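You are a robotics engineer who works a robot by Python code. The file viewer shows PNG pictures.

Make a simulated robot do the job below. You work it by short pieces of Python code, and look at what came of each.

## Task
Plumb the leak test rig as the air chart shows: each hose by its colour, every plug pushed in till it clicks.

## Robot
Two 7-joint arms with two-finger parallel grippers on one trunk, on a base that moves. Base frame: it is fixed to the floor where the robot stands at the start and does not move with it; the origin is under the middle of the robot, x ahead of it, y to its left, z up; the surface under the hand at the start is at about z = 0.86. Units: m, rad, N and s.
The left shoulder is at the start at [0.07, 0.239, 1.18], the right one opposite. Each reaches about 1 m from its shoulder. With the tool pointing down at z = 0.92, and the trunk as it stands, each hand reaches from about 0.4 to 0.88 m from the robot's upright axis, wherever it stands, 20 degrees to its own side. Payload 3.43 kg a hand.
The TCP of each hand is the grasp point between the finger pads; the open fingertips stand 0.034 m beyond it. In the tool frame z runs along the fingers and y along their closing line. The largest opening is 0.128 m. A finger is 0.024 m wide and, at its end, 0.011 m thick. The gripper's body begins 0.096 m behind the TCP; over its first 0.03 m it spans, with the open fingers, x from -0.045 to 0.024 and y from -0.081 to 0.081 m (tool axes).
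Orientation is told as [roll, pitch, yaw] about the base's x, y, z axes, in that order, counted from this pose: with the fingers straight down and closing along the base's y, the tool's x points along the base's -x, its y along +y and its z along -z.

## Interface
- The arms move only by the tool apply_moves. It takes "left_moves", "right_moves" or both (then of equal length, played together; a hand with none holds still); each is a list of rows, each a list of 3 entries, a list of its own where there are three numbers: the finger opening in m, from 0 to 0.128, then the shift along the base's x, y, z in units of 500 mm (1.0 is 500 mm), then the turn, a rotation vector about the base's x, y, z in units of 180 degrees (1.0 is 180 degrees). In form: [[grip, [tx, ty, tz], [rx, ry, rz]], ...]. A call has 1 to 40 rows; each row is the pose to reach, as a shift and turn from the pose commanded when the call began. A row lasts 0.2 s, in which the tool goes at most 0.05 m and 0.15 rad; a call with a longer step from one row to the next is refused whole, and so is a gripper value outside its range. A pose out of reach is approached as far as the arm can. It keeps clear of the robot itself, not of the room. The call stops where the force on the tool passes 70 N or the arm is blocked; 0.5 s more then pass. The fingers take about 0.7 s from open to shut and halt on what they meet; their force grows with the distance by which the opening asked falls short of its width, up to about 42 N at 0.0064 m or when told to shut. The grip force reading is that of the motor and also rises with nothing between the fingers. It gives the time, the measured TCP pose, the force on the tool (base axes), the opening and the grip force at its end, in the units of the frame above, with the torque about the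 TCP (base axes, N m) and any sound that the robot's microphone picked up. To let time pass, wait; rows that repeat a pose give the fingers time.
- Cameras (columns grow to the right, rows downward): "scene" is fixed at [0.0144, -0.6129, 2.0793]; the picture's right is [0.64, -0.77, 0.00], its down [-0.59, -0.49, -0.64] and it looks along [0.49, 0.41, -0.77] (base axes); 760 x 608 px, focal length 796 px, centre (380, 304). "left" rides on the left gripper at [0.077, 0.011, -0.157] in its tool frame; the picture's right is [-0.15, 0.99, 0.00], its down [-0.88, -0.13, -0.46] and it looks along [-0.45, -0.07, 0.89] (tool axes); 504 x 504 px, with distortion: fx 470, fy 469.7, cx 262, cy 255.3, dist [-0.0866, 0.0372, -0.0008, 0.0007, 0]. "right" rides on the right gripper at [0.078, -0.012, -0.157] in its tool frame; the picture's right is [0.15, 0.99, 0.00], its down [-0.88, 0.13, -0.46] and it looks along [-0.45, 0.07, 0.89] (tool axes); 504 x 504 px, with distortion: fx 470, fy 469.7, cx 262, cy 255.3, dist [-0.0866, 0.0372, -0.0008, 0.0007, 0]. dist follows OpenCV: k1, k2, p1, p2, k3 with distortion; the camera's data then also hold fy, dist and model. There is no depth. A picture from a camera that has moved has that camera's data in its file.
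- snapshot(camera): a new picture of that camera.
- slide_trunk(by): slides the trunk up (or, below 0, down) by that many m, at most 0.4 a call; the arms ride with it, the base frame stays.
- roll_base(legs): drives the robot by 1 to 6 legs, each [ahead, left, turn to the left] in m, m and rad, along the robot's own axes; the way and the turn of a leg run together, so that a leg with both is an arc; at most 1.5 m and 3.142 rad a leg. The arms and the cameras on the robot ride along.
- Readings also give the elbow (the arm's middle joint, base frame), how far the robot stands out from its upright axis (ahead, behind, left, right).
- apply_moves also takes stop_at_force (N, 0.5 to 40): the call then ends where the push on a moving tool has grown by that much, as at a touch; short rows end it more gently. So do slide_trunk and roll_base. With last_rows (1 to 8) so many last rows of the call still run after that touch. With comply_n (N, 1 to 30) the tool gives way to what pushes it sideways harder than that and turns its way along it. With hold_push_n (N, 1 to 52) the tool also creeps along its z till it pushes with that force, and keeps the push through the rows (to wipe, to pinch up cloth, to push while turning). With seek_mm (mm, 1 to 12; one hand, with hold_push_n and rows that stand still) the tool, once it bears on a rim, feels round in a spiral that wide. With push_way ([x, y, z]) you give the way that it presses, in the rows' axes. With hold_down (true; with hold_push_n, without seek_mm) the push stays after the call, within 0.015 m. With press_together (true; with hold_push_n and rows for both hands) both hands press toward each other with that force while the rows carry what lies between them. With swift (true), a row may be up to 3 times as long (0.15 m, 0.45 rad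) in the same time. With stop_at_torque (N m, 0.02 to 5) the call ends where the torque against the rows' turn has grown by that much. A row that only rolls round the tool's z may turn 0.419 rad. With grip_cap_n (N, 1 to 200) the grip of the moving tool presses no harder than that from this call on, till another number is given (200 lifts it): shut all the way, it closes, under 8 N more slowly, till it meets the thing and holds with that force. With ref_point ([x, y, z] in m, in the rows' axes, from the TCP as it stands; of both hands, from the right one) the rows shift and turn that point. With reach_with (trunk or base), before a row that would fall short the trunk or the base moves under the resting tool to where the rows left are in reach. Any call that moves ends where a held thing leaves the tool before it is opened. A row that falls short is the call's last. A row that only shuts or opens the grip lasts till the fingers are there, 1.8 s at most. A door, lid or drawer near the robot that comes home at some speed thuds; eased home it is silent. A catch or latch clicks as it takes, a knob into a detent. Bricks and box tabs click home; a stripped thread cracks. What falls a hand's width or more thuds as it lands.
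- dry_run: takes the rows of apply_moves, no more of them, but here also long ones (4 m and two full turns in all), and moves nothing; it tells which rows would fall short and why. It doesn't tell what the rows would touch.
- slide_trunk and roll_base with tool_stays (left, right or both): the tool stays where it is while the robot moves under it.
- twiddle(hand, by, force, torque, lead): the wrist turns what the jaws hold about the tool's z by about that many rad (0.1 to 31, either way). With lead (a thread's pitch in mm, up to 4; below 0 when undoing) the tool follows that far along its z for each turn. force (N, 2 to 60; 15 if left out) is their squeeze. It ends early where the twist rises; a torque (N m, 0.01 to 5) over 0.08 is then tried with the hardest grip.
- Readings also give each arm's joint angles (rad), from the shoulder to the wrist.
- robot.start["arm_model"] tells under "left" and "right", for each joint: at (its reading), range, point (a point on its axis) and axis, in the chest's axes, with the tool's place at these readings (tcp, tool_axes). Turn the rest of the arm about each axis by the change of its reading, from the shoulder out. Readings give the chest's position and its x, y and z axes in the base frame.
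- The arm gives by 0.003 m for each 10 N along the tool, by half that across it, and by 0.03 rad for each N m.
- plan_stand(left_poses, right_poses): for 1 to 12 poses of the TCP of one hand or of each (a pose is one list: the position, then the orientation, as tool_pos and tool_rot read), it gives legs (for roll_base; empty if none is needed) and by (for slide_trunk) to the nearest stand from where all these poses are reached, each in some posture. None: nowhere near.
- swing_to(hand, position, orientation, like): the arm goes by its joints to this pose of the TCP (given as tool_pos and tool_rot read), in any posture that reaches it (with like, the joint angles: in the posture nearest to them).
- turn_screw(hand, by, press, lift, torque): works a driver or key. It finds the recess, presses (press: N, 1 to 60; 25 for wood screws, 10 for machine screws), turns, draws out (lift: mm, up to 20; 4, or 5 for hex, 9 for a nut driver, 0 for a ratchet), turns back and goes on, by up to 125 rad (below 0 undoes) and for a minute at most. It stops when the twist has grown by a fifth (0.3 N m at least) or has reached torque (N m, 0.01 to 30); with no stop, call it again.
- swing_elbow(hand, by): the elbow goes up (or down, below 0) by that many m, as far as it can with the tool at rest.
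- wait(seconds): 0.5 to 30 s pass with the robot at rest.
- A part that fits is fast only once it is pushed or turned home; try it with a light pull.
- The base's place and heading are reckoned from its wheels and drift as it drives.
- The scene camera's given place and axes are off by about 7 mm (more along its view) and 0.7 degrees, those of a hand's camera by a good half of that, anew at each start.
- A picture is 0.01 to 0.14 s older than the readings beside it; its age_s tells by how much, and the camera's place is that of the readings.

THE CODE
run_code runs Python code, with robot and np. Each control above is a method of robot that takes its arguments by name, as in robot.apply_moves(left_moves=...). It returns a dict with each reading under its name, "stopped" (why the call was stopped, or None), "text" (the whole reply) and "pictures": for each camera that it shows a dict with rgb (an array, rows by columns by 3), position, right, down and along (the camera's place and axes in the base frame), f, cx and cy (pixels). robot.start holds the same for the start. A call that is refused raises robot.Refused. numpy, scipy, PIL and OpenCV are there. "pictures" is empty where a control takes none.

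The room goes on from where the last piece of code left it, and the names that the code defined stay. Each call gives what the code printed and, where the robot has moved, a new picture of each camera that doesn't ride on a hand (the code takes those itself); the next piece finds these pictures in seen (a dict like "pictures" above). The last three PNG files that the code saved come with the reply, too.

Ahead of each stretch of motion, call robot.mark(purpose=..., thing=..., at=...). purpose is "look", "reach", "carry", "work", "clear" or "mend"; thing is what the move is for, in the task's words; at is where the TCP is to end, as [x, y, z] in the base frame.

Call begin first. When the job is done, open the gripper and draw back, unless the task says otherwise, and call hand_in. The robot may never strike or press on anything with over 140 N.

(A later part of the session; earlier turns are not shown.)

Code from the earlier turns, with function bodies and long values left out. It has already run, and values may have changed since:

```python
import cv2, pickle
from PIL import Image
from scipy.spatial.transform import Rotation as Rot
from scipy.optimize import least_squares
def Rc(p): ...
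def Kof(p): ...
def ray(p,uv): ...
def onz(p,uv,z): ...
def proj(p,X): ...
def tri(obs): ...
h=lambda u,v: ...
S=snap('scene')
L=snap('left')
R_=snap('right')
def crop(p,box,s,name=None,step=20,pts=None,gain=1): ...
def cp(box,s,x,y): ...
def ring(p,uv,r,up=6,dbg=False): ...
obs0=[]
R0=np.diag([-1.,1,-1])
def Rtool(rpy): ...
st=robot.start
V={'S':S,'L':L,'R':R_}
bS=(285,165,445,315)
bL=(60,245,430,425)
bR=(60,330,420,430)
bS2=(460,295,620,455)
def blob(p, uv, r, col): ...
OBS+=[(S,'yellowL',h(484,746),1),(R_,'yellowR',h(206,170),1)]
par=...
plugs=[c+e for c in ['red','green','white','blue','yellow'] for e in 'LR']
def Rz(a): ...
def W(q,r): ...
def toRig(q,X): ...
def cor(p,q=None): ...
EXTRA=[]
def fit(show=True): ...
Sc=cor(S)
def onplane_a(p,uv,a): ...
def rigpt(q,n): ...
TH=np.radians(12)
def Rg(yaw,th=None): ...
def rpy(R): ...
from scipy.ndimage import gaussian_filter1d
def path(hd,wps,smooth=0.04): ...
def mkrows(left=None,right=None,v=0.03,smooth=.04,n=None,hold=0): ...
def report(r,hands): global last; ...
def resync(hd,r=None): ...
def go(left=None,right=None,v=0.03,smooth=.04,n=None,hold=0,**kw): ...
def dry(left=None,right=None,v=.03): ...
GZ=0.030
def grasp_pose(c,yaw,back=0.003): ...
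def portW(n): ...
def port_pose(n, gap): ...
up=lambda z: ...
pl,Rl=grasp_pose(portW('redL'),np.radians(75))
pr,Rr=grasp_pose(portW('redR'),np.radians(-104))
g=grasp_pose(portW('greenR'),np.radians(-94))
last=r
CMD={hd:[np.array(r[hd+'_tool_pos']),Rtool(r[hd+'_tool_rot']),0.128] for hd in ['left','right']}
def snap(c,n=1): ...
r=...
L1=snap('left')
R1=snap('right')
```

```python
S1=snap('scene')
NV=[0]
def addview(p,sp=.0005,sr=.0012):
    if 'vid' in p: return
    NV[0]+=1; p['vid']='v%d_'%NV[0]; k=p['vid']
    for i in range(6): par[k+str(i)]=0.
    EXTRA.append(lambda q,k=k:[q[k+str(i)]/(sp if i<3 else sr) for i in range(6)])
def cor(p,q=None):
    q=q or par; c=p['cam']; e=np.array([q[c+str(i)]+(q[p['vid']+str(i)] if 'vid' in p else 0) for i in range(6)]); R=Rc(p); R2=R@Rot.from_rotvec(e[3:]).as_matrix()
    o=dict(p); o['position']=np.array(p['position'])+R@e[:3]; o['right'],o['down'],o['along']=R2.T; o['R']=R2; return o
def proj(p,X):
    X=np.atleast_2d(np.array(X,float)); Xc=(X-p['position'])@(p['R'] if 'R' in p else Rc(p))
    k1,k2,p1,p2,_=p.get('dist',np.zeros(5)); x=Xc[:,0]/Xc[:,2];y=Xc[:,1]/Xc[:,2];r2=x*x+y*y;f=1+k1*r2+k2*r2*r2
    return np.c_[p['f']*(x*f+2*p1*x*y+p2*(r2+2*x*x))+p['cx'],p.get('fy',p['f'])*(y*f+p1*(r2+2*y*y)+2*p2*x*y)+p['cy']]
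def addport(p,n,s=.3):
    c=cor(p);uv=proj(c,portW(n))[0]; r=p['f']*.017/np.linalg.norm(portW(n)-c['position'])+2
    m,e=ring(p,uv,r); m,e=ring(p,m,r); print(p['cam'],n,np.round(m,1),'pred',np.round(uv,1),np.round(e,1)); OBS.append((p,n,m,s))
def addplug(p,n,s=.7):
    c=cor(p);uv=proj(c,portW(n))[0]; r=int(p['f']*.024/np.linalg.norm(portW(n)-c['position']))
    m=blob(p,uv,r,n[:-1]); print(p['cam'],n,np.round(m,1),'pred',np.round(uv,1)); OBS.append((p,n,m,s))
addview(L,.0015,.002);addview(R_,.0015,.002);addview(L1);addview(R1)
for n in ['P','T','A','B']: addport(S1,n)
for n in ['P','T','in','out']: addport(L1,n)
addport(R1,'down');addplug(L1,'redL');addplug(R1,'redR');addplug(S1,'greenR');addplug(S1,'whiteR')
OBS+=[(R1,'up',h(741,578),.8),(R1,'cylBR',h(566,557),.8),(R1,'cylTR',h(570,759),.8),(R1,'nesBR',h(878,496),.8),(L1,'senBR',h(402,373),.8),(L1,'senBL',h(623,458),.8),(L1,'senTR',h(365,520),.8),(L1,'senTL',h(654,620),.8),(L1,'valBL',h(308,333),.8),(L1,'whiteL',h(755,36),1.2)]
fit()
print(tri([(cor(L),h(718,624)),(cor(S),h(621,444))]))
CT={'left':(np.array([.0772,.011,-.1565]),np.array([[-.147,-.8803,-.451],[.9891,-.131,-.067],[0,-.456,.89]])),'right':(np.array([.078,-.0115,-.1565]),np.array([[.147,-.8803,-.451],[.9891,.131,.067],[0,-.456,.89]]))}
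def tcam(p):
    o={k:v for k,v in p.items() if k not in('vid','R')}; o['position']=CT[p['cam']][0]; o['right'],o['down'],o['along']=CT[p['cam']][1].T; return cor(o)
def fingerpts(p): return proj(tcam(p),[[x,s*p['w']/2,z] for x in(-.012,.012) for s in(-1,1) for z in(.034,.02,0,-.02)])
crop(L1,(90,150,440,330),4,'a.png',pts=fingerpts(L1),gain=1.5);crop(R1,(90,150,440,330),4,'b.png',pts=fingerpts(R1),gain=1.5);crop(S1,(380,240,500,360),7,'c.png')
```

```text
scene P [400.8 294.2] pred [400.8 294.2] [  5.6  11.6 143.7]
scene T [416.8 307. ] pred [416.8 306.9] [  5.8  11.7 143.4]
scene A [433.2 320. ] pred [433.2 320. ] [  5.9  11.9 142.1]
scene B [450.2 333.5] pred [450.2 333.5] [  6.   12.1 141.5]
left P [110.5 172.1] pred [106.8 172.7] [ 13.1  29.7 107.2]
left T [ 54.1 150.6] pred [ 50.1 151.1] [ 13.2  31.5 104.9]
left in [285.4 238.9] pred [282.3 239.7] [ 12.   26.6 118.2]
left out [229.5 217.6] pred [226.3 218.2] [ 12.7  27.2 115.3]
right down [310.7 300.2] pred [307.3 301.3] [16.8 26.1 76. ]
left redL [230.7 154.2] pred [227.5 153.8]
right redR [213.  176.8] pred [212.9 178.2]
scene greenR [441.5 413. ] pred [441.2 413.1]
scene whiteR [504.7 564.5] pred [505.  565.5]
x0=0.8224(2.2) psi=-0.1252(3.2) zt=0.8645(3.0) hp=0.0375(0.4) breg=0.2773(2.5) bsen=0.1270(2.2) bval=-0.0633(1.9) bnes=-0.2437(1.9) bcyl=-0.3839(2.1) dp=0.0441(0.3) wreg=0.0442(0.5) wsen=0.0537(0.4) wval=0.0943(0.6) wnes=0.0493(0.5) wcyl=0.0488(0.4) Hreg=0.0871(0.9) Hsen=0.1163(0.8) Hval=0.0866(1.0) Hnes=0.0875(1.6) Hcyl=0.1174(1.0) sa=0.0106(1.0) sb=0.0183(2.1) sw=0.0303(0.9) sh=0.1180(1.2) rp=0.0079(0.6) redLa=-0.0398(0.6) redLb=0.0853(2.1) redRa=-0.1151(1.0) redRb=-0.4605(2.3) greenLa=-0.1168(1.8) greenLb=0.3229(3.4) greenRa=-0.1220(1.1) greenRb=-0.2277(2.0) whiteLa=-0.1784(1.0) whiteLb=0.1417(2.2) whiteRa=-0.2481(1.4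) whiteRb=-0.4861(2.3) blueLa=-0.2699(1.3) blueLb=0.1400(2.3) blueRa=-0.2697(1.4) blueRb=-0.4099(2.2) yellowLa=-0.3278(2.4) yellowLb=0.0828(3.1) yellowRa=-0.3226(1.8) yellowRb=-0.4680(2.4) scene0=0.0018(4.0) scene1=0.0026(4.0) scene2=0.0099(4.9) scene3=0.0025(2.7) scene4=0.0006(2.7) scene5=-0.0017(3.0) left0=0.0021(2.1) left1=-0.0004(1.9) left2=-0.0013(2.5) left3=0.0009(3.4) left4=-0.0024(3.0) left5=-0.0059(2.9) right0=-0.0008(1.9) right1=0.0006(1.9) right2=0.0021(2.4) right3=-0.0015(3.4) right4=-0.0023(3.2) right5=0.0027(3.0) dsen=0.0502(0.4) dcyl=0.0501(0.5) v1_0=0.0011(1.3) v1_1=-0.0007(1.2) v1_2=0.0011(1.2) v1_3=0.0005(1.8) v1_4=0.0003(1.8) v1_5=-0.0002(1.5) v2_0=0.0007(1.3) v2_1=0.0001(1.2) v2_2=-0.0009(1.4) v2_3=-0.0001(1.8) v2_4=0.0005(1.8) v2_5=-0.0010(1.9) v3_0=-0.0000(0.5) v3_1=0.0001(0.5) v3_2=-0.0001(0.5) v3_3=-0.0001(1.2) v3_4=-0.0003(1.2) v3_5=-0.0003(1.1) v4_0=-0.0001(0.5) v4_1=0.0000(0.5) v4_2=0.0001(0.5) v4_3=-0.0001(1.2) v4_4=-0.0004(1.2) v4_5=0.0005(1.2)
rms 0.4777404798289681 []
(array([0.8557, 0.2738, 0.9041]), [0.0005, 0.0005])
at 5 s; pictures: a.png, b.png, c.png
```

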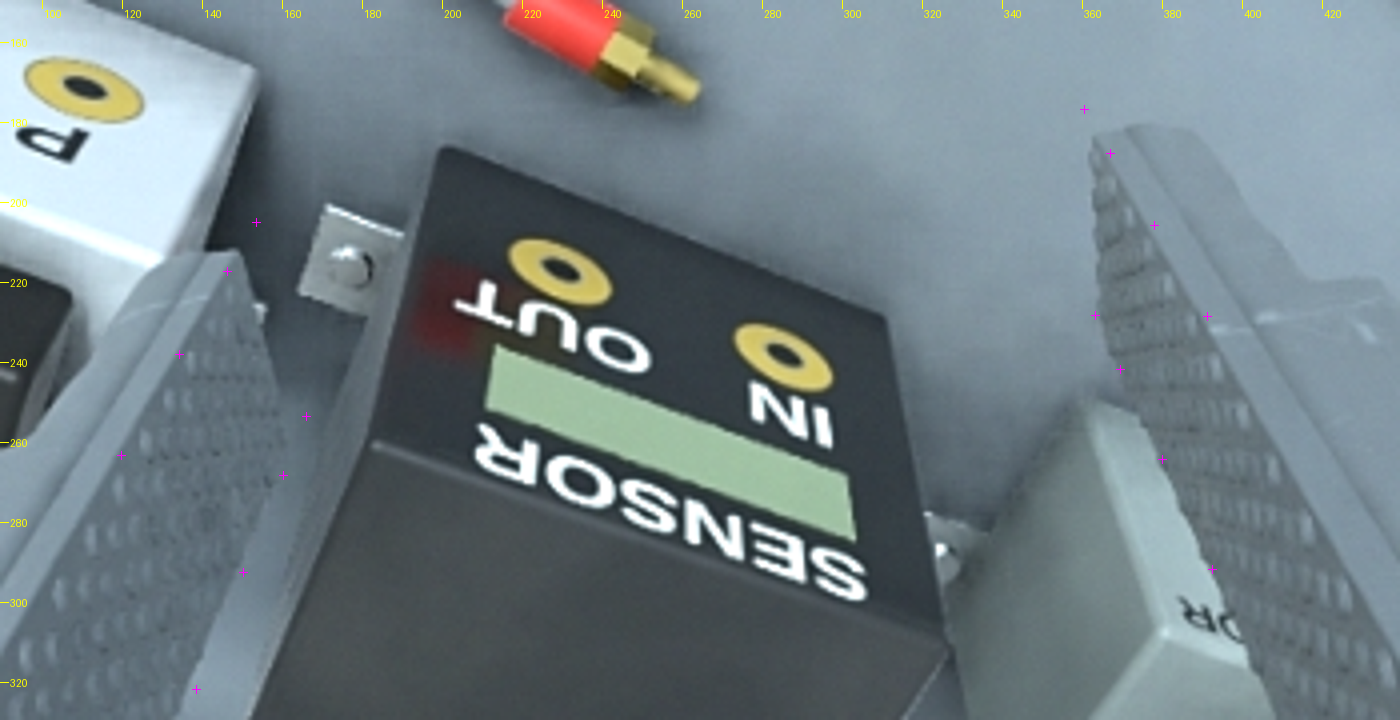

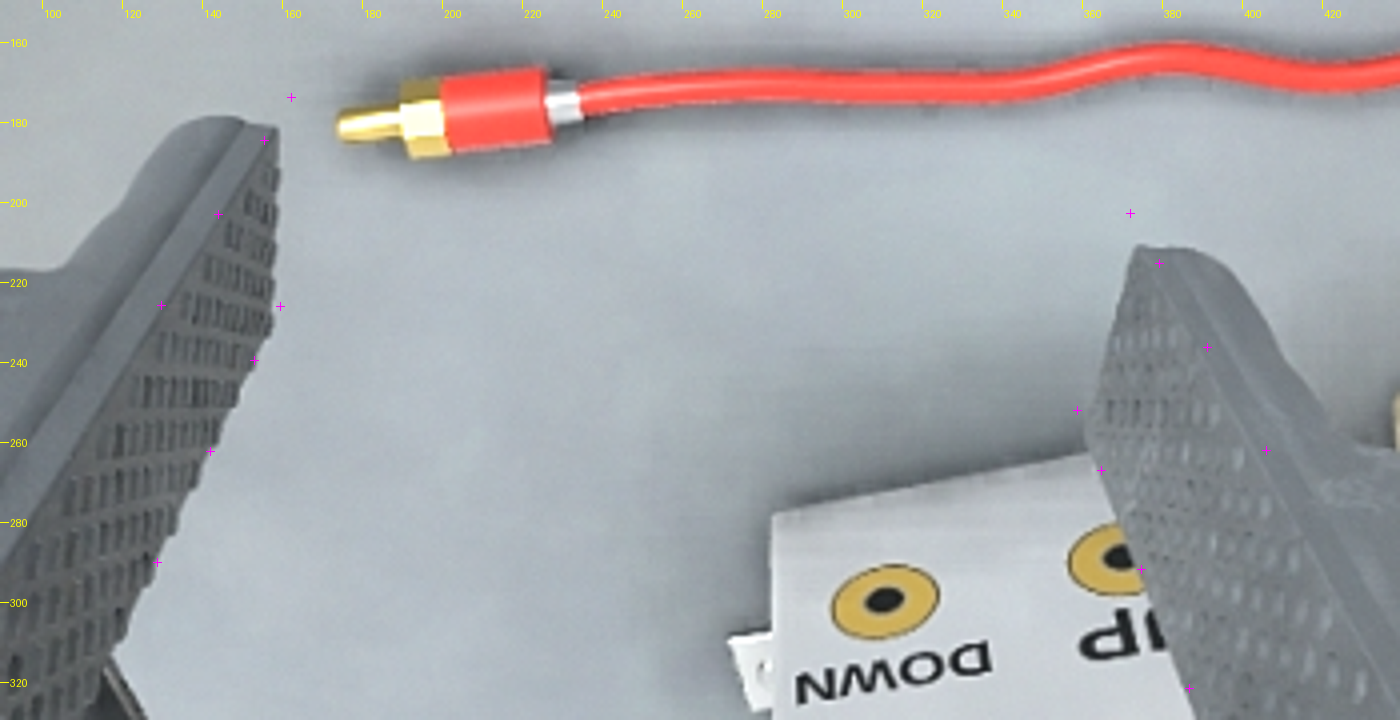

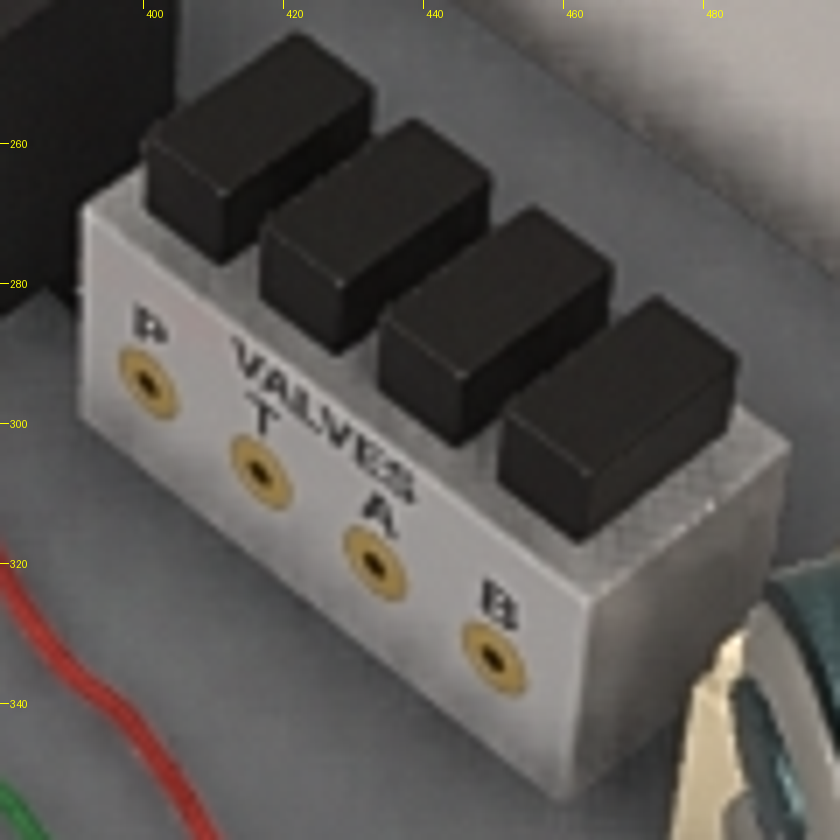

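```python
def fW(p): return [p['tp']+p['tR']@np.array([x,s*(p['w']/2+t),z]) for x in(-.012,.012) for s in(-1,1) for z in(.034,-.096) for t in (0,.011)]
L['w']=R_['w']=.1278
a=crop(S,(190,130,300,245),7,pts=proj(cor(S),fW(L)));b=crop(S1,(275,150,385,265),7,pts=proj(cor(S),fW(L1)),gain=1.5)
def side(ims,name):
    o=Image.new('RGB',(sum(i.width for i in ims),max(i.height for i in ims)));x=0
    for i in ims:o.paste(i,(x,0));x+=i.width
    o.save(name)
side([a,b],'c.png')
def yawfrom(p,tip,rear):
    z=par['zt']+par['rp'];a=onz(cor(p),tip,z);b=onz(cor(p),rear,z);d=a-b;print('len',np.linalg.norm(d),'yaw',np.degrees(np.arctan2(d[1],d[0])));return np.arctan2(d[1],d[0])
yl=yawfrom(L1,h(527,347),h(425,290)); yr=yawfrom(R1,h(349,363),h(470,349))
pl,Rl=grasp_pose(portW('redL'),yl); pr,Rr=grasp_pose(portW('redR'),yr)
nv=Rz(par['psi'])[:,0];bv=Rz(par['psi'])[:,1]
robot.mark(purpose='reach',thing='red hose plugs',at=pl.tolist())
r=go(left=[(pl+up(.13)-nv*.02,Rl,.034),(pl+up(.04)-nv*.003,Rl,.028)],right=[(pr+up(.09),Rr,.04),(pr+up(.04),Rr,.03)],v=.03)
L2=snap('left');R2=snap('right')
crop(L2,(0,0,504,504),2,'a.png',step=50,pts=proj(cor(L2),[portW('redL')]));crop(R2,(0,0,504,504),2,'b.png',step=50,pts=proj(cor(R2),[portW('redR')]))
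for p in (L2,R2): print(p['tR'].T@(p['position']-p['tp']));print(p['tR'].T@Rc(p))
```

```text
len 0.0482757549966342 yaw 75.69265973391956
len 0.04813239182799919 yaw -104.23644110259549
t 8.8 stopped: None {"left joints allow a turn about the tool's z of": [5.236, -0.524], "right joints allow a turn about the tool's z of": [3.491, -2.443]}
  left rig [-0.0444  0.0747  0.0774] err [-0.0006 -0.0014  0.0002] rot [-0.002, -0.215, 1.318] F [ 0.  -0.2  0.7] w 0.0299 0.1 q [1.702, 0.227, -1.805, 1.295, 1.599, -1.559, 2.368]
  right rig [-0.1142 -0.4526  0.0779] err [-0.0005 -0.0012  0.0007] rot [-0.002, -0.208, -1.815] F [-0.2 -0.2  0.2] w 0.029 0.0 q [1.621, 1.049, -1.639, 1.808, -1.667, 1.716, -0.572]
[ 0.0754  0.0117 -0.1564]
[[-0.1474 -0.882  -0.4476]
 [ 0.9891 -0.1317 -0.0662]
 [-0.0005 -0.4525  0.8918]]
[ 0.0784 -0.0128 -0.1562]
[[ 0.1461 -0.8806 -0.4507]
 [ 0.9893  0.1303  0.0661]
 [ 0.0005 -0.4555  0.8902]]
at 9 s; pictures: scene, c.png, a.png, b.png
```

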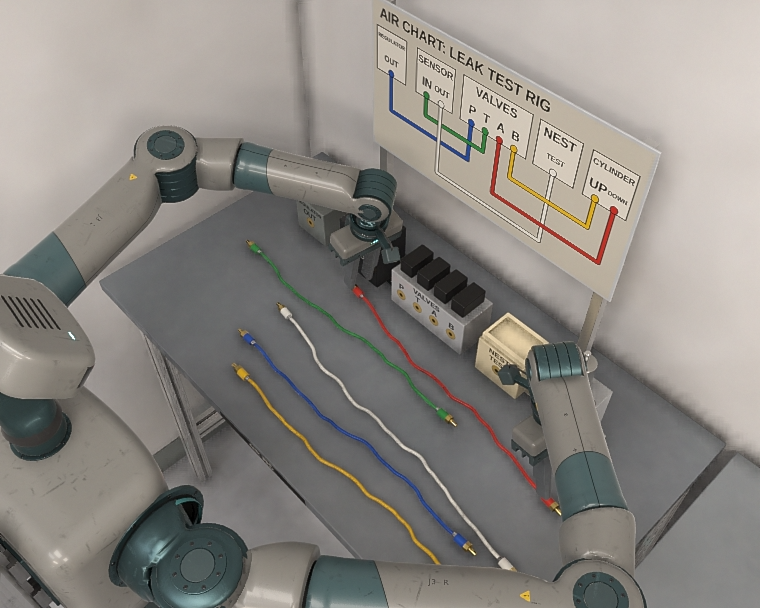

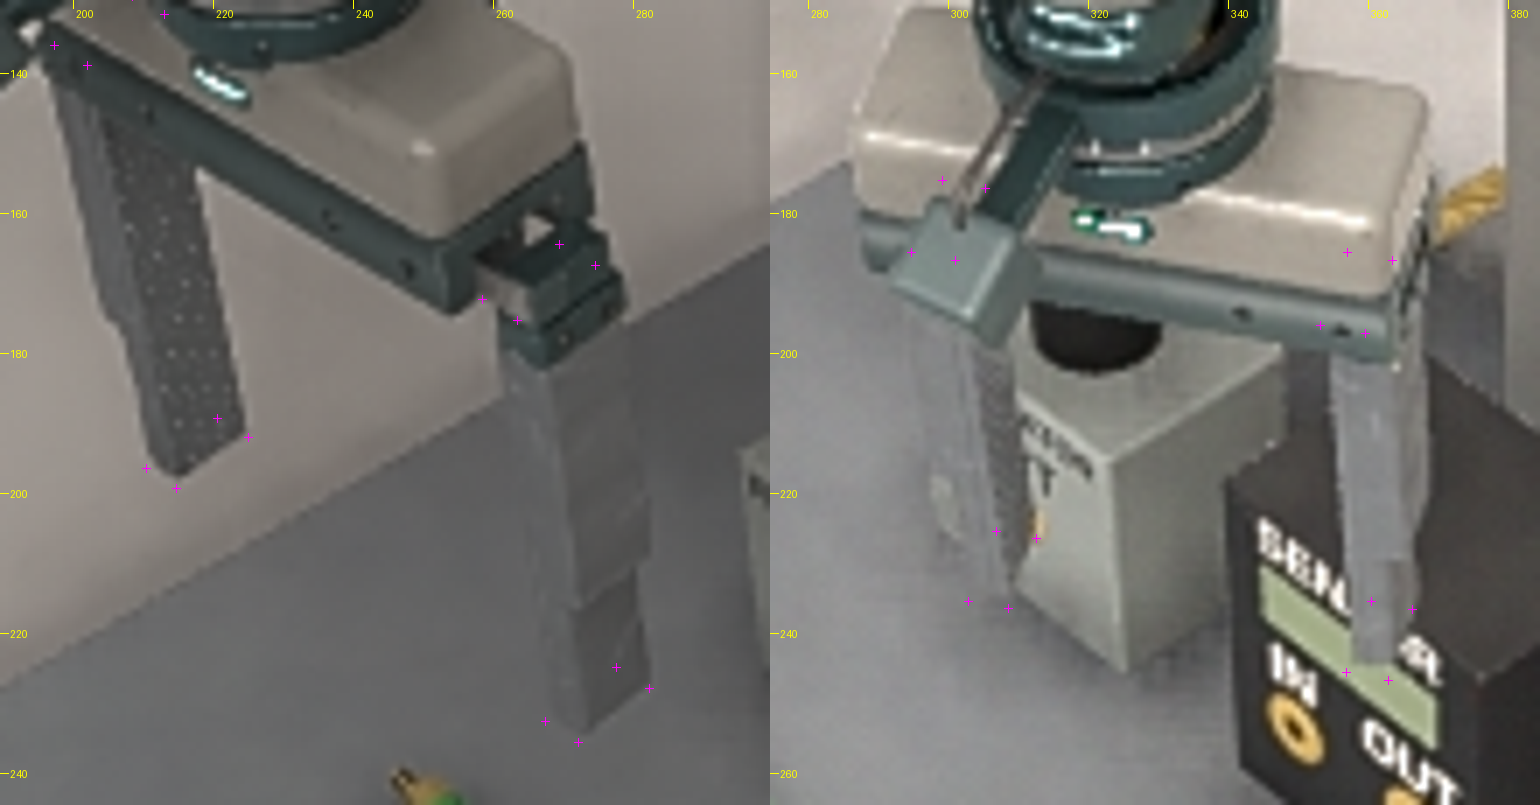

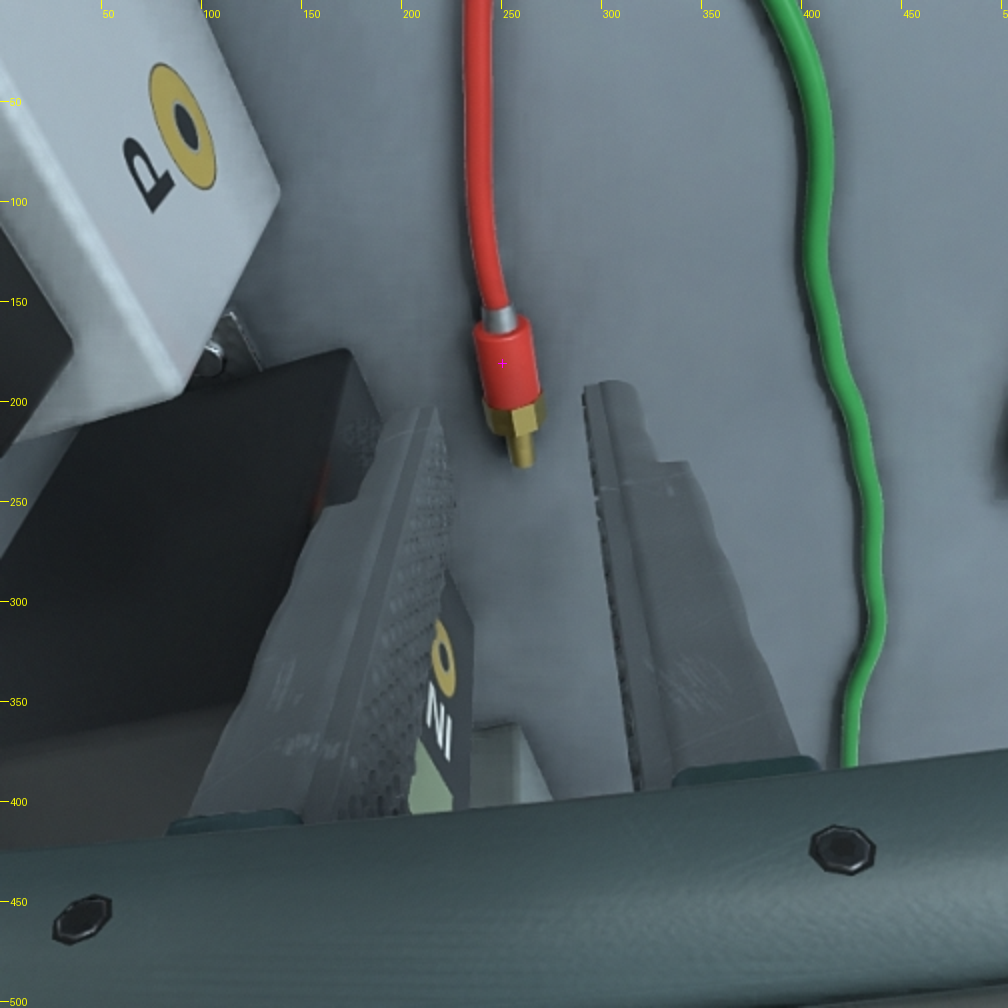

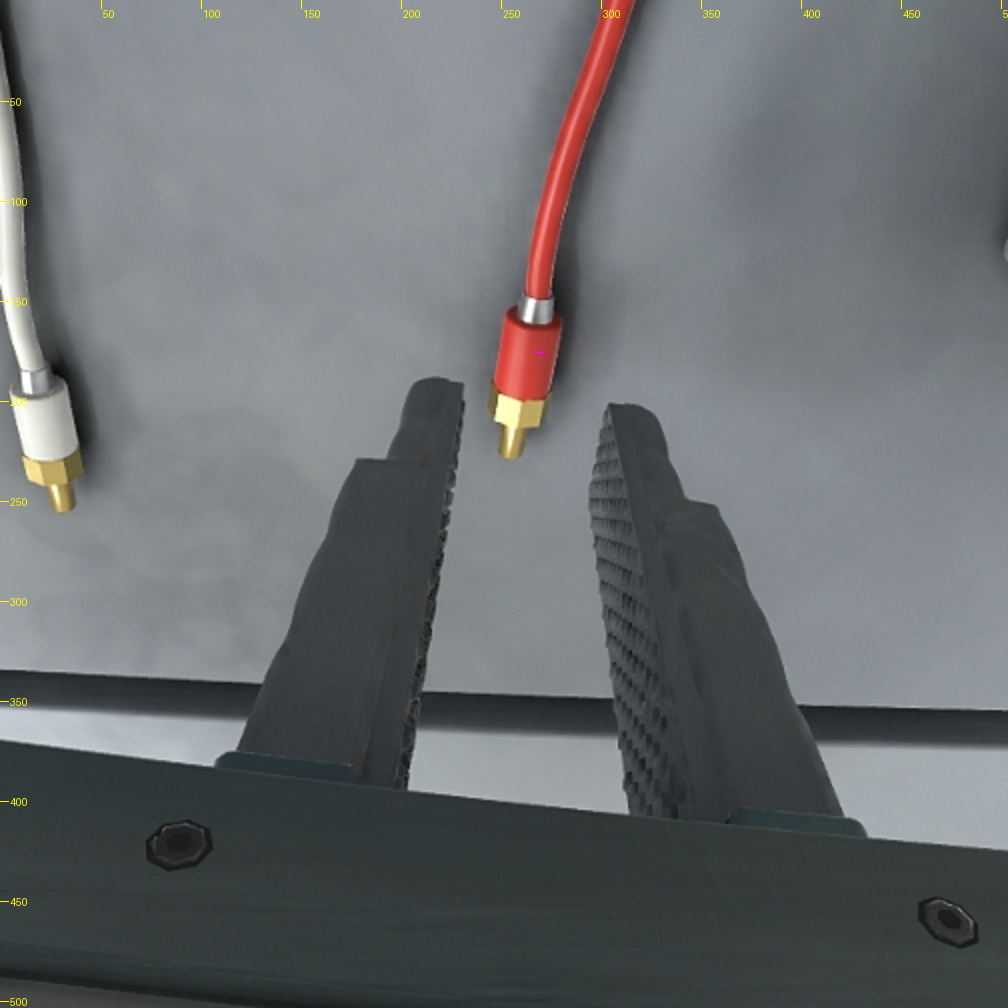

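```python
from scipy.ndimage import map_coordinates, gaussian_filter
G=dict(rs=.0075,rt=.003,s0=-.010,s1=.010,s2=.018,s3=.031,rtip=.0024)
def silh(c,C,d,g=G):
    # silhouette sample points (3D) and outward 3D directions
    w=c['position']-C; w=w-d*(w@d); w/=np.linalg.norm(w); e=np.cross(d,w); P=[];N=[];T=[]
    for sg in(-1,1):
        for s in np.linspace(g['s0']+.0015,g['s1']-.003,8): P.append(C+d*s+sg*e*g['rs']);N.append(sg*e);T.append('sl')
        for s in np.linspace(g['s2']+.0065,g['s3']-.003,4): P.append(C+d*s+sg*e*g['rt']);N.append(sg*e);T.append('st')
    for a in(-.4,0,.4): P.append(C+d*g['s3']+g['rtip']*(w*np.cos(a)+e*np.sin(a)));N.append(d);T.append('tip')
    for a in np.linspace(-.6,.6,5): P.append(C+d*g['s1']+g['rs']*(w*np.cos(a)+e*np.sin(a)));N.append(d);T.append('fr')
    return np.array(P),np.array(N),np.array(T)
def edges(img,uv,nn,rng):
    t=np.arange(-rng,rng+.01,.1); out=[];sc=[]
    for q,n in zip(uv,nn):
        xy=q+t[:,None]*n; pr=np.array([map_coordinates(img[...,k],[xy[:,1],xy[:,0]],order=1) for k in range(3)]).T
        gr=gaussian_filter1d(pr,6,axis=0,order=1,mode='nearest'); m=np.linalg.norm(gr*[.6,1.5,1.5],axis=1)*np.exp(-.5*(t/rng)**2); i=m.argmax(); out.append(q+t[i]*n);sc.append(m[i])
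    return np.array(out),np.array(sc)
def fitplug(c,model,x0,rngs=(5,3,2),use=None,prior=None):
    img=cv2.cvtColor(c['rgb'].astype(np.float32)/255,cv2.COLOR_RGB2Lab); img=cv2.GaussianBlur(img,(0,0),.6); x=np.array(x0,float)
    for rng in rngs:
        P,N,T=silh(c,*model(x)); k=np.isin(T,use) if use else np.ones(len(T),bool)
        uv=proj(c,P); nn=proj(c,P+N*1e-4)-uv; nn/=np.linalg.norm(nn,axis=1)[:,None]; E,sc=edges(img,uv,nn,rng)
        f=lambda x:np.r_[np.sum((proj(c,silh(c,*model(x))[0])-E)*nn,1)[k],[] if prior is None else (x-x0)/np.array(prior)*.5]
        s=least_squares(f,x,loss='soft_l1',f_scale=.5,x_scale=.001); x=s.x
    print('  res',{str(t):(round(float(np.median(s.fun[:k.sum()][T[k]==t])),2),round(float(np.std(s.fun[:k.sum()][T[k]==t])),2)) for t in set(T[k])})
    return x,proj(c,silh(c,*model(x))[0])[k]
def ontable(p,n,yaw,uv=None,rngs=(7,4,2),C0=None):
    c=cor(p);z=par['zt']+par['rp']; C0=(portW(n) if C0 is None else C0) if uv is None else onz(c,uv,z)
    m=lambda x:(np.array([x[0],x[1],z]),np.array([np.cos(x[2]),np.sin(x[2]),0]))
    x,pts=fitplug(c,m,[C0[0],C0[1],yaw],rngs); C,d=m(x); u,v=proj(c,C+d*.008)[0].astype(int)
    print(n,toRig(par,C),'shift',C-C0,'yaw',np.degrees(x[2]),np.degrees(yaw))
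    return C,x[2],crop(p,(u-50,v-60,u+50,v+60),7,pts=pts)
Cl,yl2,a=ontable(L2,'redL',yl,h(507.7,362));Cr,yr2,b=ontable(R2,'redR',yr,h(528.5,355)); Cw,yw,c=ontable(R2,'whiteR',np.radians(-99),h(45,420));side([a,b],'a.png')
OBS+=[(L2,'redL',proj(cor(L2),Cl)[0],.5),(R2,'redR',proj(cor(R2),Cr)[0],.5),(R2,'whiteR',proj(cor(R2),Cw)[0],.7),(L2,'valBL',h(282,195),1),(L2,'senBR',h(349,346),1)]
addview(L2);addview(R2);addport(L2,'P');S2=snap('scene');addplug(S2,'redR')
fit()
print(tri([(cor(L2),proj(cor(L2),Cl)[0]),(cor(L1),(230.7,154.2))]))
side([crop(L2,(180,170,340,330),4,pts=fingerpts(L2),gain=1.5),crop(R2,(180,170,340,330),4,pts=fingerpts(R2),gain=1.5)],'b.png')
```

```text
res {'tip': (-0.78, 0.05), 'fr': (0.22, 0.12), 'sl': (0.6, 0.04), 'st': (-0.1, 0.08)}
redL [-0.041   0.0848  0.0079] shift [ 0.0001 -0.0005  0.    ] yaw 74.97902325234567 75.69265973391956
  res {'tip': (-0.7, 0.0), 'fr': (0.31, 0.14), 'sl': (0.58, 0.04), 'st': (-0.02, 0.05)}
redR [-0.1181 -0.4601  0.0079] shift [-0.0001  0.0012  0.    ] yaw -104.81938669285739 -104.23644110259549
  res {'tip': (-0.88, 0.04), 'fr': (0.31, 0.04), 'sl': (0.56, 0.14), 'st': (-0.18, 0.11)}
whiteR [-0.249  -0.4842  0.0079] shift [0.0002 0.0013 0.    ] yaw -103.85666251095329 -99.0
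left P [90.9 62.9] pred [85.5 62.4] [ 22.3  65.6 157.7]
scene redR [548.8 501.9] pred [547.  499.5]
x0=0.8206(0.9) psi=-0.1250(2.3) zt=0.8642(2.4) hp=0.0378(0.4) breg=0.2770(1.4) bsen=0.1272(1.1) bval=-0.0625(0.9) bnes=-0.2423(0.9) bcyl=-0.3822(0.9) dp=0.0440(0.2) wreg=0.0441(0.4) wsen=0.0535(0.3) wval=0.0941(0.4) wnes=0.0492(0.4) wcyl=0.0487(0.4) Hreg=0.0874(0.9) Hsen=0.1165(0.7) Hval=0.0868(1.0) Hnes=0.0876(1.6) Hcyl=0.1178(0.9) sa=0.0106(1.0) sb=0.0188(1.2) sw=0.0302(0.9) sh=0.1181(1.2) rp=0.0073(0.6) redLa=-0.0390(0.4) redLb=0.0852(1.2) redRa=-0.1148(0.8) redRb=-0.4597(0.9) greenLa=-0.1159(1.7) greenLb=0.3233(2.5) greenRa=-0.1211(1.0) greenRb=-0.2259(1.2) whiteLa=-0.1778(0.8) whiteLb=0.1420(1.3) whiteRa=-0.2469(1.2) whiteRb=-0.4842(1.0) blueLa=-0.2691(1.0) blueLb=0.1402(1.3) blueRa=-0.2687(1.1) blueRb=-0.4082(1.1) yellowLa=-0.3264(2.1) yellowLb=0.0837(2.6) yellowRa=-0.3218(1.5) yellowRb=-0.4665(1.4) scene0=0.0009(3.8) scene1=0.0029(4.0) scene2=0.0142(3.2) scene3=0.0023(2.7) scene4=0.0003(2.5) scene5=-0.0019(2.3) left0=0.0021(1.2) left1=-0.0008(1.6) left2=-0.0013(1.9) left3=0.0024(3.1) left4=-0.0017(2.5) left5=-0.0058(2.3) right0=0.0008(1.2) right1=0.0007(1.6) right2=0.0010(1.9) right3=0.0012(3.2) right4=-0.0031(3.1) right5=0.0018(2.5) dsen=0.0500(0.3) dcyl=0.0500(0.4) v1_0=0.0008(1.1) v1_1=-0.0009(1.1) v1_2=0.0015(1.1) v1_3=0.0007(1.8) v1_4=-0.0001(1.7) v1_5=-0.0003(1.5) v2_0=0.0011(1.2) v2_1=0.0005(1.1) v2_2=0.0002(1.2) v2_3=-0.0004(1.7) v2_4=0.0007(1.8) v2_5=-0.0003(1.7) v3_0=0.0002(0.5) v3_1=-0.0002(0.5) v3_2=0.0000(0.5) v3_3=0.0004(1.1) v3_4=0.0003(1.1) v3_5=-0.0002(1.1) v4_0=-0.0003(0.5) v4_1=-0.0003(0.5) v4_2=0.0001(0.5) v4_3=0.0005(1.2) v4_4=-0.0007(1.2) v4_5=0.0003(1.2) v5_0=-0.0002(0.5) v5_1=0.0003(0.5) v5_2=-0.0002(0.5) v5_3=-0.0005(1.2) v5_4=-0.0003(1.2) v5_5=-0.0000(1.2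) v6_0=0.0002(0.5) v6_1=0.0002(0.5) v6_2=-0.0001(0.5) v6_3=-0.0003(1.2) v6_4=0.0002(1.2) v6_5=-0.0001(1.2)
rms 0.5564864891841451 [('right', 'redR', array([-1.9, -0.8]))]
(array([0.7927, 0.0901, 0.8708]), [0.0001, 0.0001])
at 9 s; pictures: a.png, b.png
```

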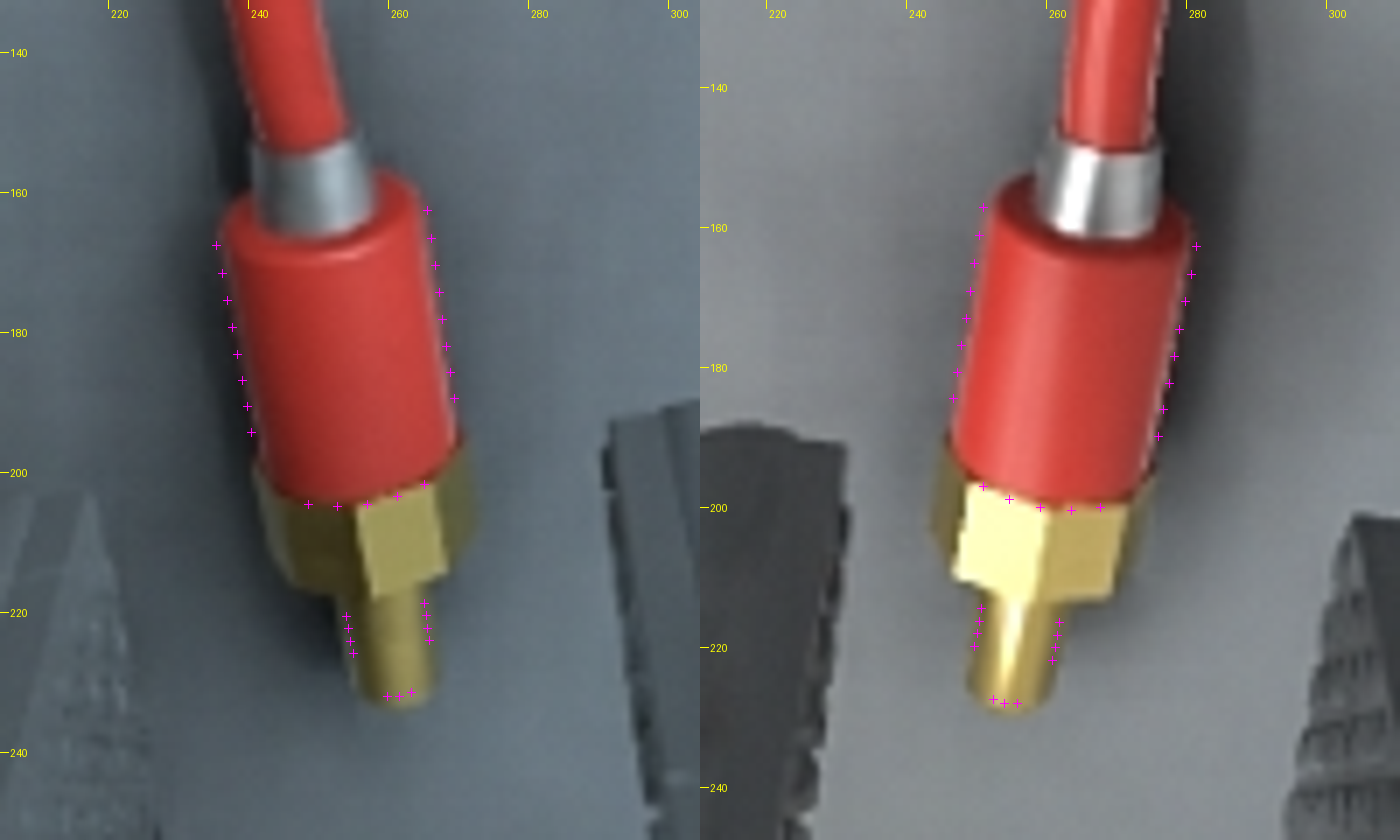

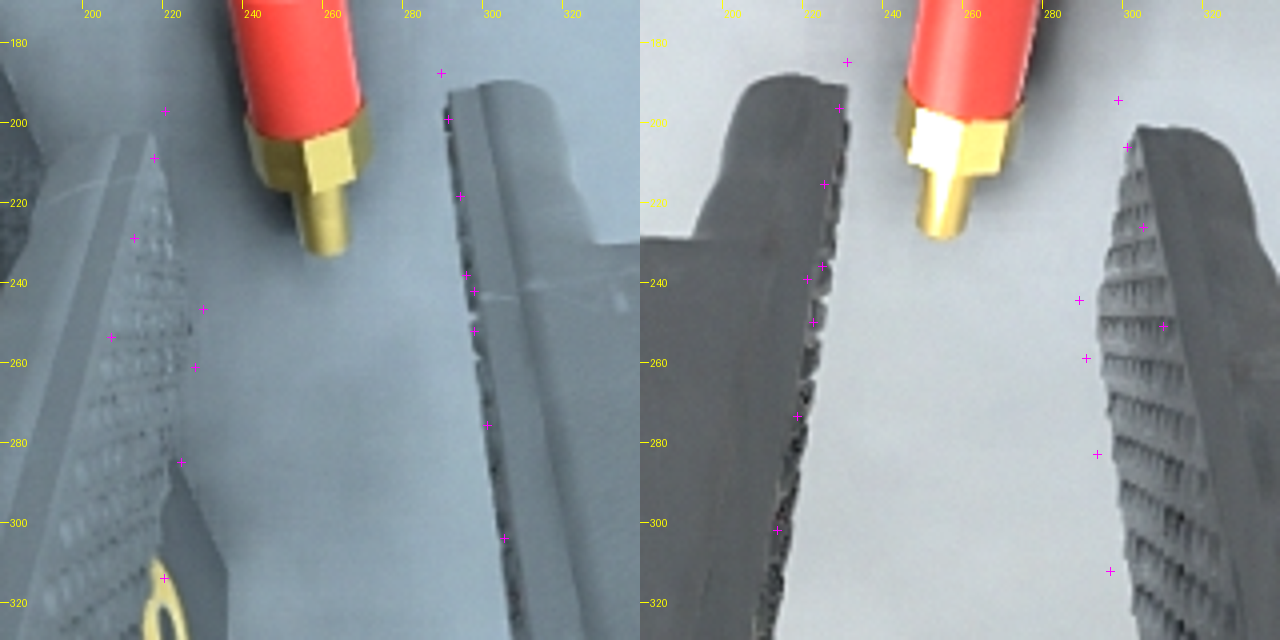

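```python
G.update(rs=.0072,s3=.0317)
FU={'left':proj(tcam(L2),[0,0,.025])[0,0]-2.0,'right':proj(tcam(R2),[0,0,.025])[0,0]+2.8}
CT['left'][0][:]=[.0775,.0115,-.1566];CT['right'][0][:]=[.0775,-.0115,-.1566]
EXTRA.append(lambda q:[(proj(cor(dict(cam=p['cam'],position=CT[p['cam']][0],right=CT[p['cam']][1][:,0],down=CT[p['cam']][1][:,1],along=CT[p['cam']][1][:,2],f=p['f'],fy=p['fy'],cx=p['cx'],cy=p['cy'],dist=p['dist']),q),[0,0,.025])[0,0]-FU[p['cam']])/.7 for p in (L2,R2)])
fit(False);print({k:round(par[k],4) for k in ['x0','psi','zt','hp','rp']})
Cl,yl2,a=ontable(L2,'redL',yl);Cr,yr2,b=ontable(R2,'redR',yr)
pl,Rl=grasp_pose(Cl,yl2);pr,Rr=grasp_pose(Cr,yr2)
robot.mark(purpose='reach',thing='red hose plugs',at=pl.tolist())
r=go(left=[(pl+up(.018),Rl,.028),(pl+up(.003),Rl,.028)],right=[(pr+up(.018),Rr,.03),(pr+up(.003),Rr,.03)],n=5,smooth=.01)
r=go(left=[(pl+up(-.005),Rl,.028)],right=[(pr+up(-.005),Rr,.03)],n=8,stop_at_force=3)
print(r['text'])
L3=snap('left');R3=snap('right')
side([crop(L3,(140,130,380,370),3),crop(R3,(140,130,380,370),3)],'a.png')
```

```text
rms 0.5599037061295203 [('right', 'redR', array([-1.8, -0.8]))]
{'x0': 0.8202, 'psi': -0.1257, 'zt': 0.8638, 'hp': 0.0378, 'rp': 0.0073}
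  res {'tip': (-0.2, 0.0), 'fr': (0.1, 0.1), 'sl': (0.3, 0.02), 'st': (-0.1, 0.11)}
redL [-0.0391  0.0852  0.0073] shift [ 0. -0.  0.] yaw 74.85928413535908 75.69265973391956
  res {'tip': (-0.19, 0.0), 'fr': (0.11, 0.16), 'sl': (0.2, 0.05), 'st': (-0.01, 0.05)}
redR [-0.115  -0.4601  0.0073] shift [-0.0002 -0.0001  0.    ] yaw -104.7177814984323 -104.23644110259549
t 10.4 stopped: None {"left joints allow a turn about the tool's z of": [5.236, -0.524], "right joints allow a turn about the tool's z of": [3.491, -2.443]}
  left rig [-0.0408  0.0754  0.0402] err [-0.0005 -0.0006  0.0005] rot [0.0, -0.211, 1.309] F [-0.4  0.5  0. ] w 0.0299 0.0 q [1.646, 0.22, -1.817, 1.283, 1.555, -1.52, 2.367]
  right rig [-0.1148 -0.451   0.0397] err [-0.001 -0.     0.   ] rot [-0.003, -0.207, -1.826] F [ 0.6 -0.4 -0.3] w 0.029 0.1 q [1.557, 1.045, -1.655, 1.808, -1.709, 1.656, -0.552]
t 12.4 stopped: None {"left joints allow a turn about the tool's z of": [5.236, -0.524], "right joints allow a turn about the tool's z of": [3.491, -2.443]}
  left rig [-0.0407  0.0762  0.0313] err [-0.0003  0.0002 -0.0004] rot [0.0, -0.211, 1.309] F [0.2 0.9 0.7] w 0.0299 0.1 q [1.634, 0.218, -1.819, 1.276, 1.546, -1.513, 2.365]
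  right rig [-0.112  -0.4493  0.0332] err [0.002  0.0014 0.0015] rot [-0.003, -0.207, -1.826] F [-0.2 -0.1 -0.1] w 0.029 0.0 q [1.546, 1.044, -1.656, 1.805, -1.717, 1.646, -0.55]
time: 12.4
left_tool_pos: [0.7894, 0.0807, 0.8951]
left_tool_rot: [0.0, -0.211, 1.309]
left_ft_force: [0.3, 0.9, 0.7]
left_ft_torque: [0.02, 0.0, -0.02]
left_grip_width: 0.0299
left_finger_force: 0.1
left_joint angles: [1.634, 0.218, -1.819, 1.276, 1.546, -1.513, 2.365]
left_elbow: [0.5768, 0.3036, 1.1959]
right_tool_pos: [0.6528, -0.4317, 0.897]
right_tool_rot: [-0.003, -0.207, -1.826]
right_ft_force: [-0.2, -0.1, -0.1]
right_ft_torque: [0.0, 0.02, 0.01]
right_grip_width: 0.029
right_finger_force: 0.0
right_joint angles: [1.546, 1.044, -1.656, 1.805, -1.717, 1.646, -0.55]
right_elbow: [0.3931, -0.594, 1.1666]
left joints allow a turn about the tool's z of: [5.236, -0.524]
right joints allow a turn about the tool's z of: [3.491, -2.443]
trunk travel left (down, up): [-0.656, 0.284]
robot x, y, heading: [0.082, -0.0003, 0.003]
stands out: [0.772, 0.299, 0.38, 0.671]
chest position: [0.0862, -0.0013, 1.1751]
chest axes: [[1.0, 0.0016, -0.0046], [-0.0015, 1.0, 0.0015], [0.0046, -0.0015, 1.0]]
at 12 s; pictures: scene, a.png
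```

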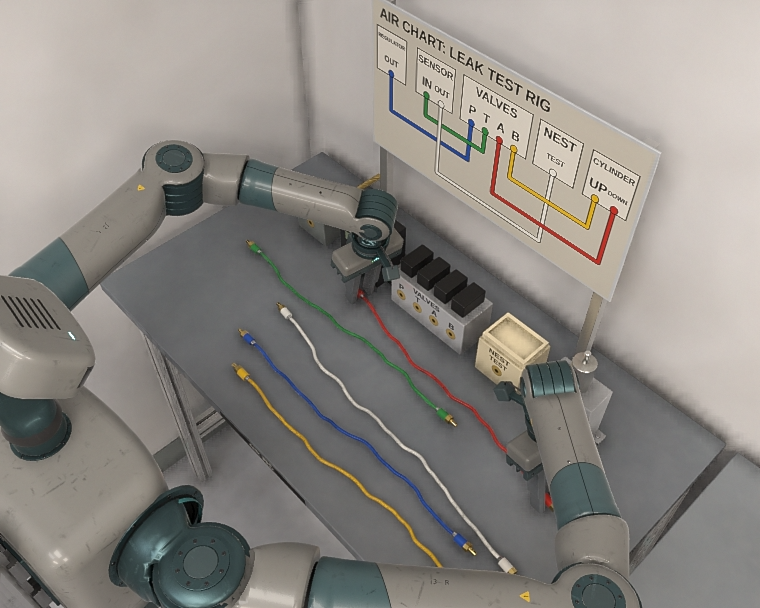

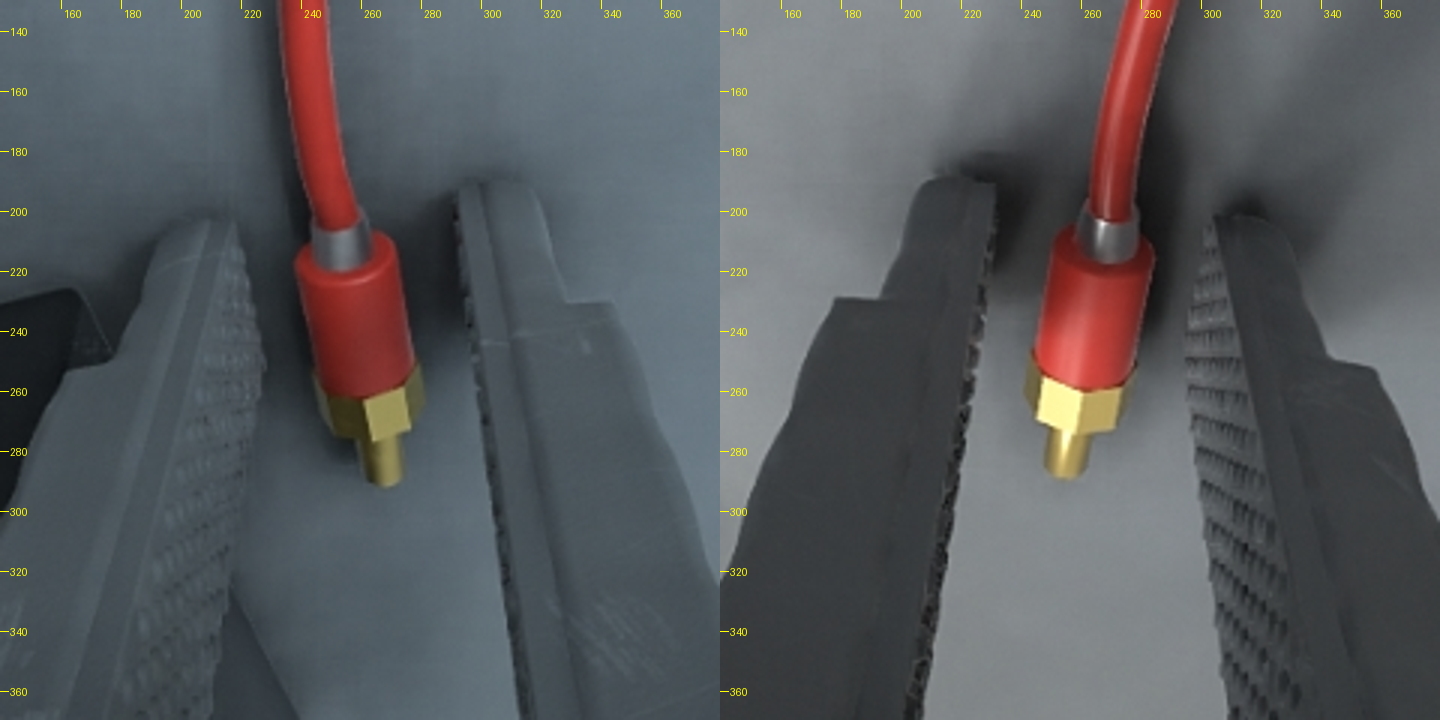

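```python
Cl3,yl3,a=ontable(L3,'redL',yl2,C0=Cl);Cr3,yr3,b=ontable(R3,'redR',yr2,C0=Cr)
for p in (L3,R3): print(p['tR'].T@(p['position']-p['tp']))
r=go(left=[(pl+up(-.012),Rl,.028)],right=[(pr+up(-.012),Rr,.03)],n=8,stop_at_force=2.5)
print(r['text'])
```

```text
res {'tip': (-0.33, 0.05), 'fr': (0.27, 0.17), 'sl': (0.28, 0.06), 'st': (-0.05, 0.07)}
redL [-0.0386  0.0857  0.0073] shift [0.0005 0.0004 0.    ] yaw 74.76735023491275 74.85928413535908
  res {'tip': (-0.13, 0.05), 'fr': (0.07, 0.17), 'sl': (0.25, 0.08), 'st': (-0.05, 0.09)}
redR [-0.1155 -0.4595  0.0073] shift [-0.0004  0.0006  0.    ] yaw -104.84339083764735 -104.7177814984323
[ 0.0767  0.0109 -0.1578]
[ 0.0772 -0.0143 -0.1566]
t 13.8 stopped: stopped in row 4 (right hand): the force on the tool changed by as much as was asked; the commanded pose now lies on the row's line, as far along as the tool got {"left joints allow a turn about the tool's z of": [5.236, -0.524], "right joints allow a turn about the tool's z of": [3.491, -2.443], 'stopped in row 4 (right hand)': "the force on the tool changed by as much as was asked; the commanded pose now lies on the row's line, as far along as the tool got"}
  left rig [-0.0407  0.0759  0.0309] err [-0.0004 -0.0001  0.0062] rot [0.002, -0.211, 1.309] F [-0.2  1.2  0.4] w 0.0299 0.0 q [1.632, 0.216, -1.817, 1.272, 1.545, -1.515, 2.365]
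  right rig [-0.1137 -0.4512  0.0328] err [ 0.0001 -0.0003  0.0081] rot [-0.003, -0.207, -1.826] F [-1.2  1.   2. ] w 0.0287 0.0 q [1.543, 1.044, -1.656, 1.805, -1.719, 1.644, -0.55]
time: 13.8
left_tool_pos: [0.7893, 0.0804, 0.8947]
left_tool_rot: [0.002, -0.211, 1.309]
left_ft_force: [-0.1, 1.2, 0.4]
left_ft_torque: [0.04, 0.03, -0.03]
left_grip_width: 0.0299
left_finger_force: 0.0
left_joint angles: [1.632, 0.216, -1.817, 1.272, 1.545, -1.515, 2.365]
left_elbow: [0.5775, 0.3015, 1.1949]
right_tool_pos: [0.6509, -0.4334, 0.8966]
right_tool_rot: [-0.003, -0.207, -1.826]
right_ft_force: [-1.1, 1.1, 2.0]
right_ft_torque: [0.02, 0.02, 0.0]
right_grip_width: 0.0287
right_finger_force: 0.0
right_joint angles: [1.543, 1.044, -1.656, 1.805, -1.719, 1.644, -0.55]
right_elbow: [0.3962, -0.5925, 1.1662]
left joints allow a turn about the tool's z of: [5.236, -0.524]
right joints allow a turn about the tool's z of: [3.491, -2.443]
trunk travel left (down, up): [-0.656, 0.284]
robot x, y, heading: [0.082, -0.0003, 0.003]
stands out: [0.772, 0.299, 0.38, 0.671]
chest position: [0.0857, -0.001, 1.175]
chest axes: [[1.0, 0.0016, -0.0041], [-0.0016, 1.0, 0.0012], [0.0041, -0.0012, 1.0]]
stopped in row 4 (right hand): the force on the tool changed by as much as was asked; the commanded pose now lies on the row's line, as far along as the tool got
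at 14 s; pictures: scene
```

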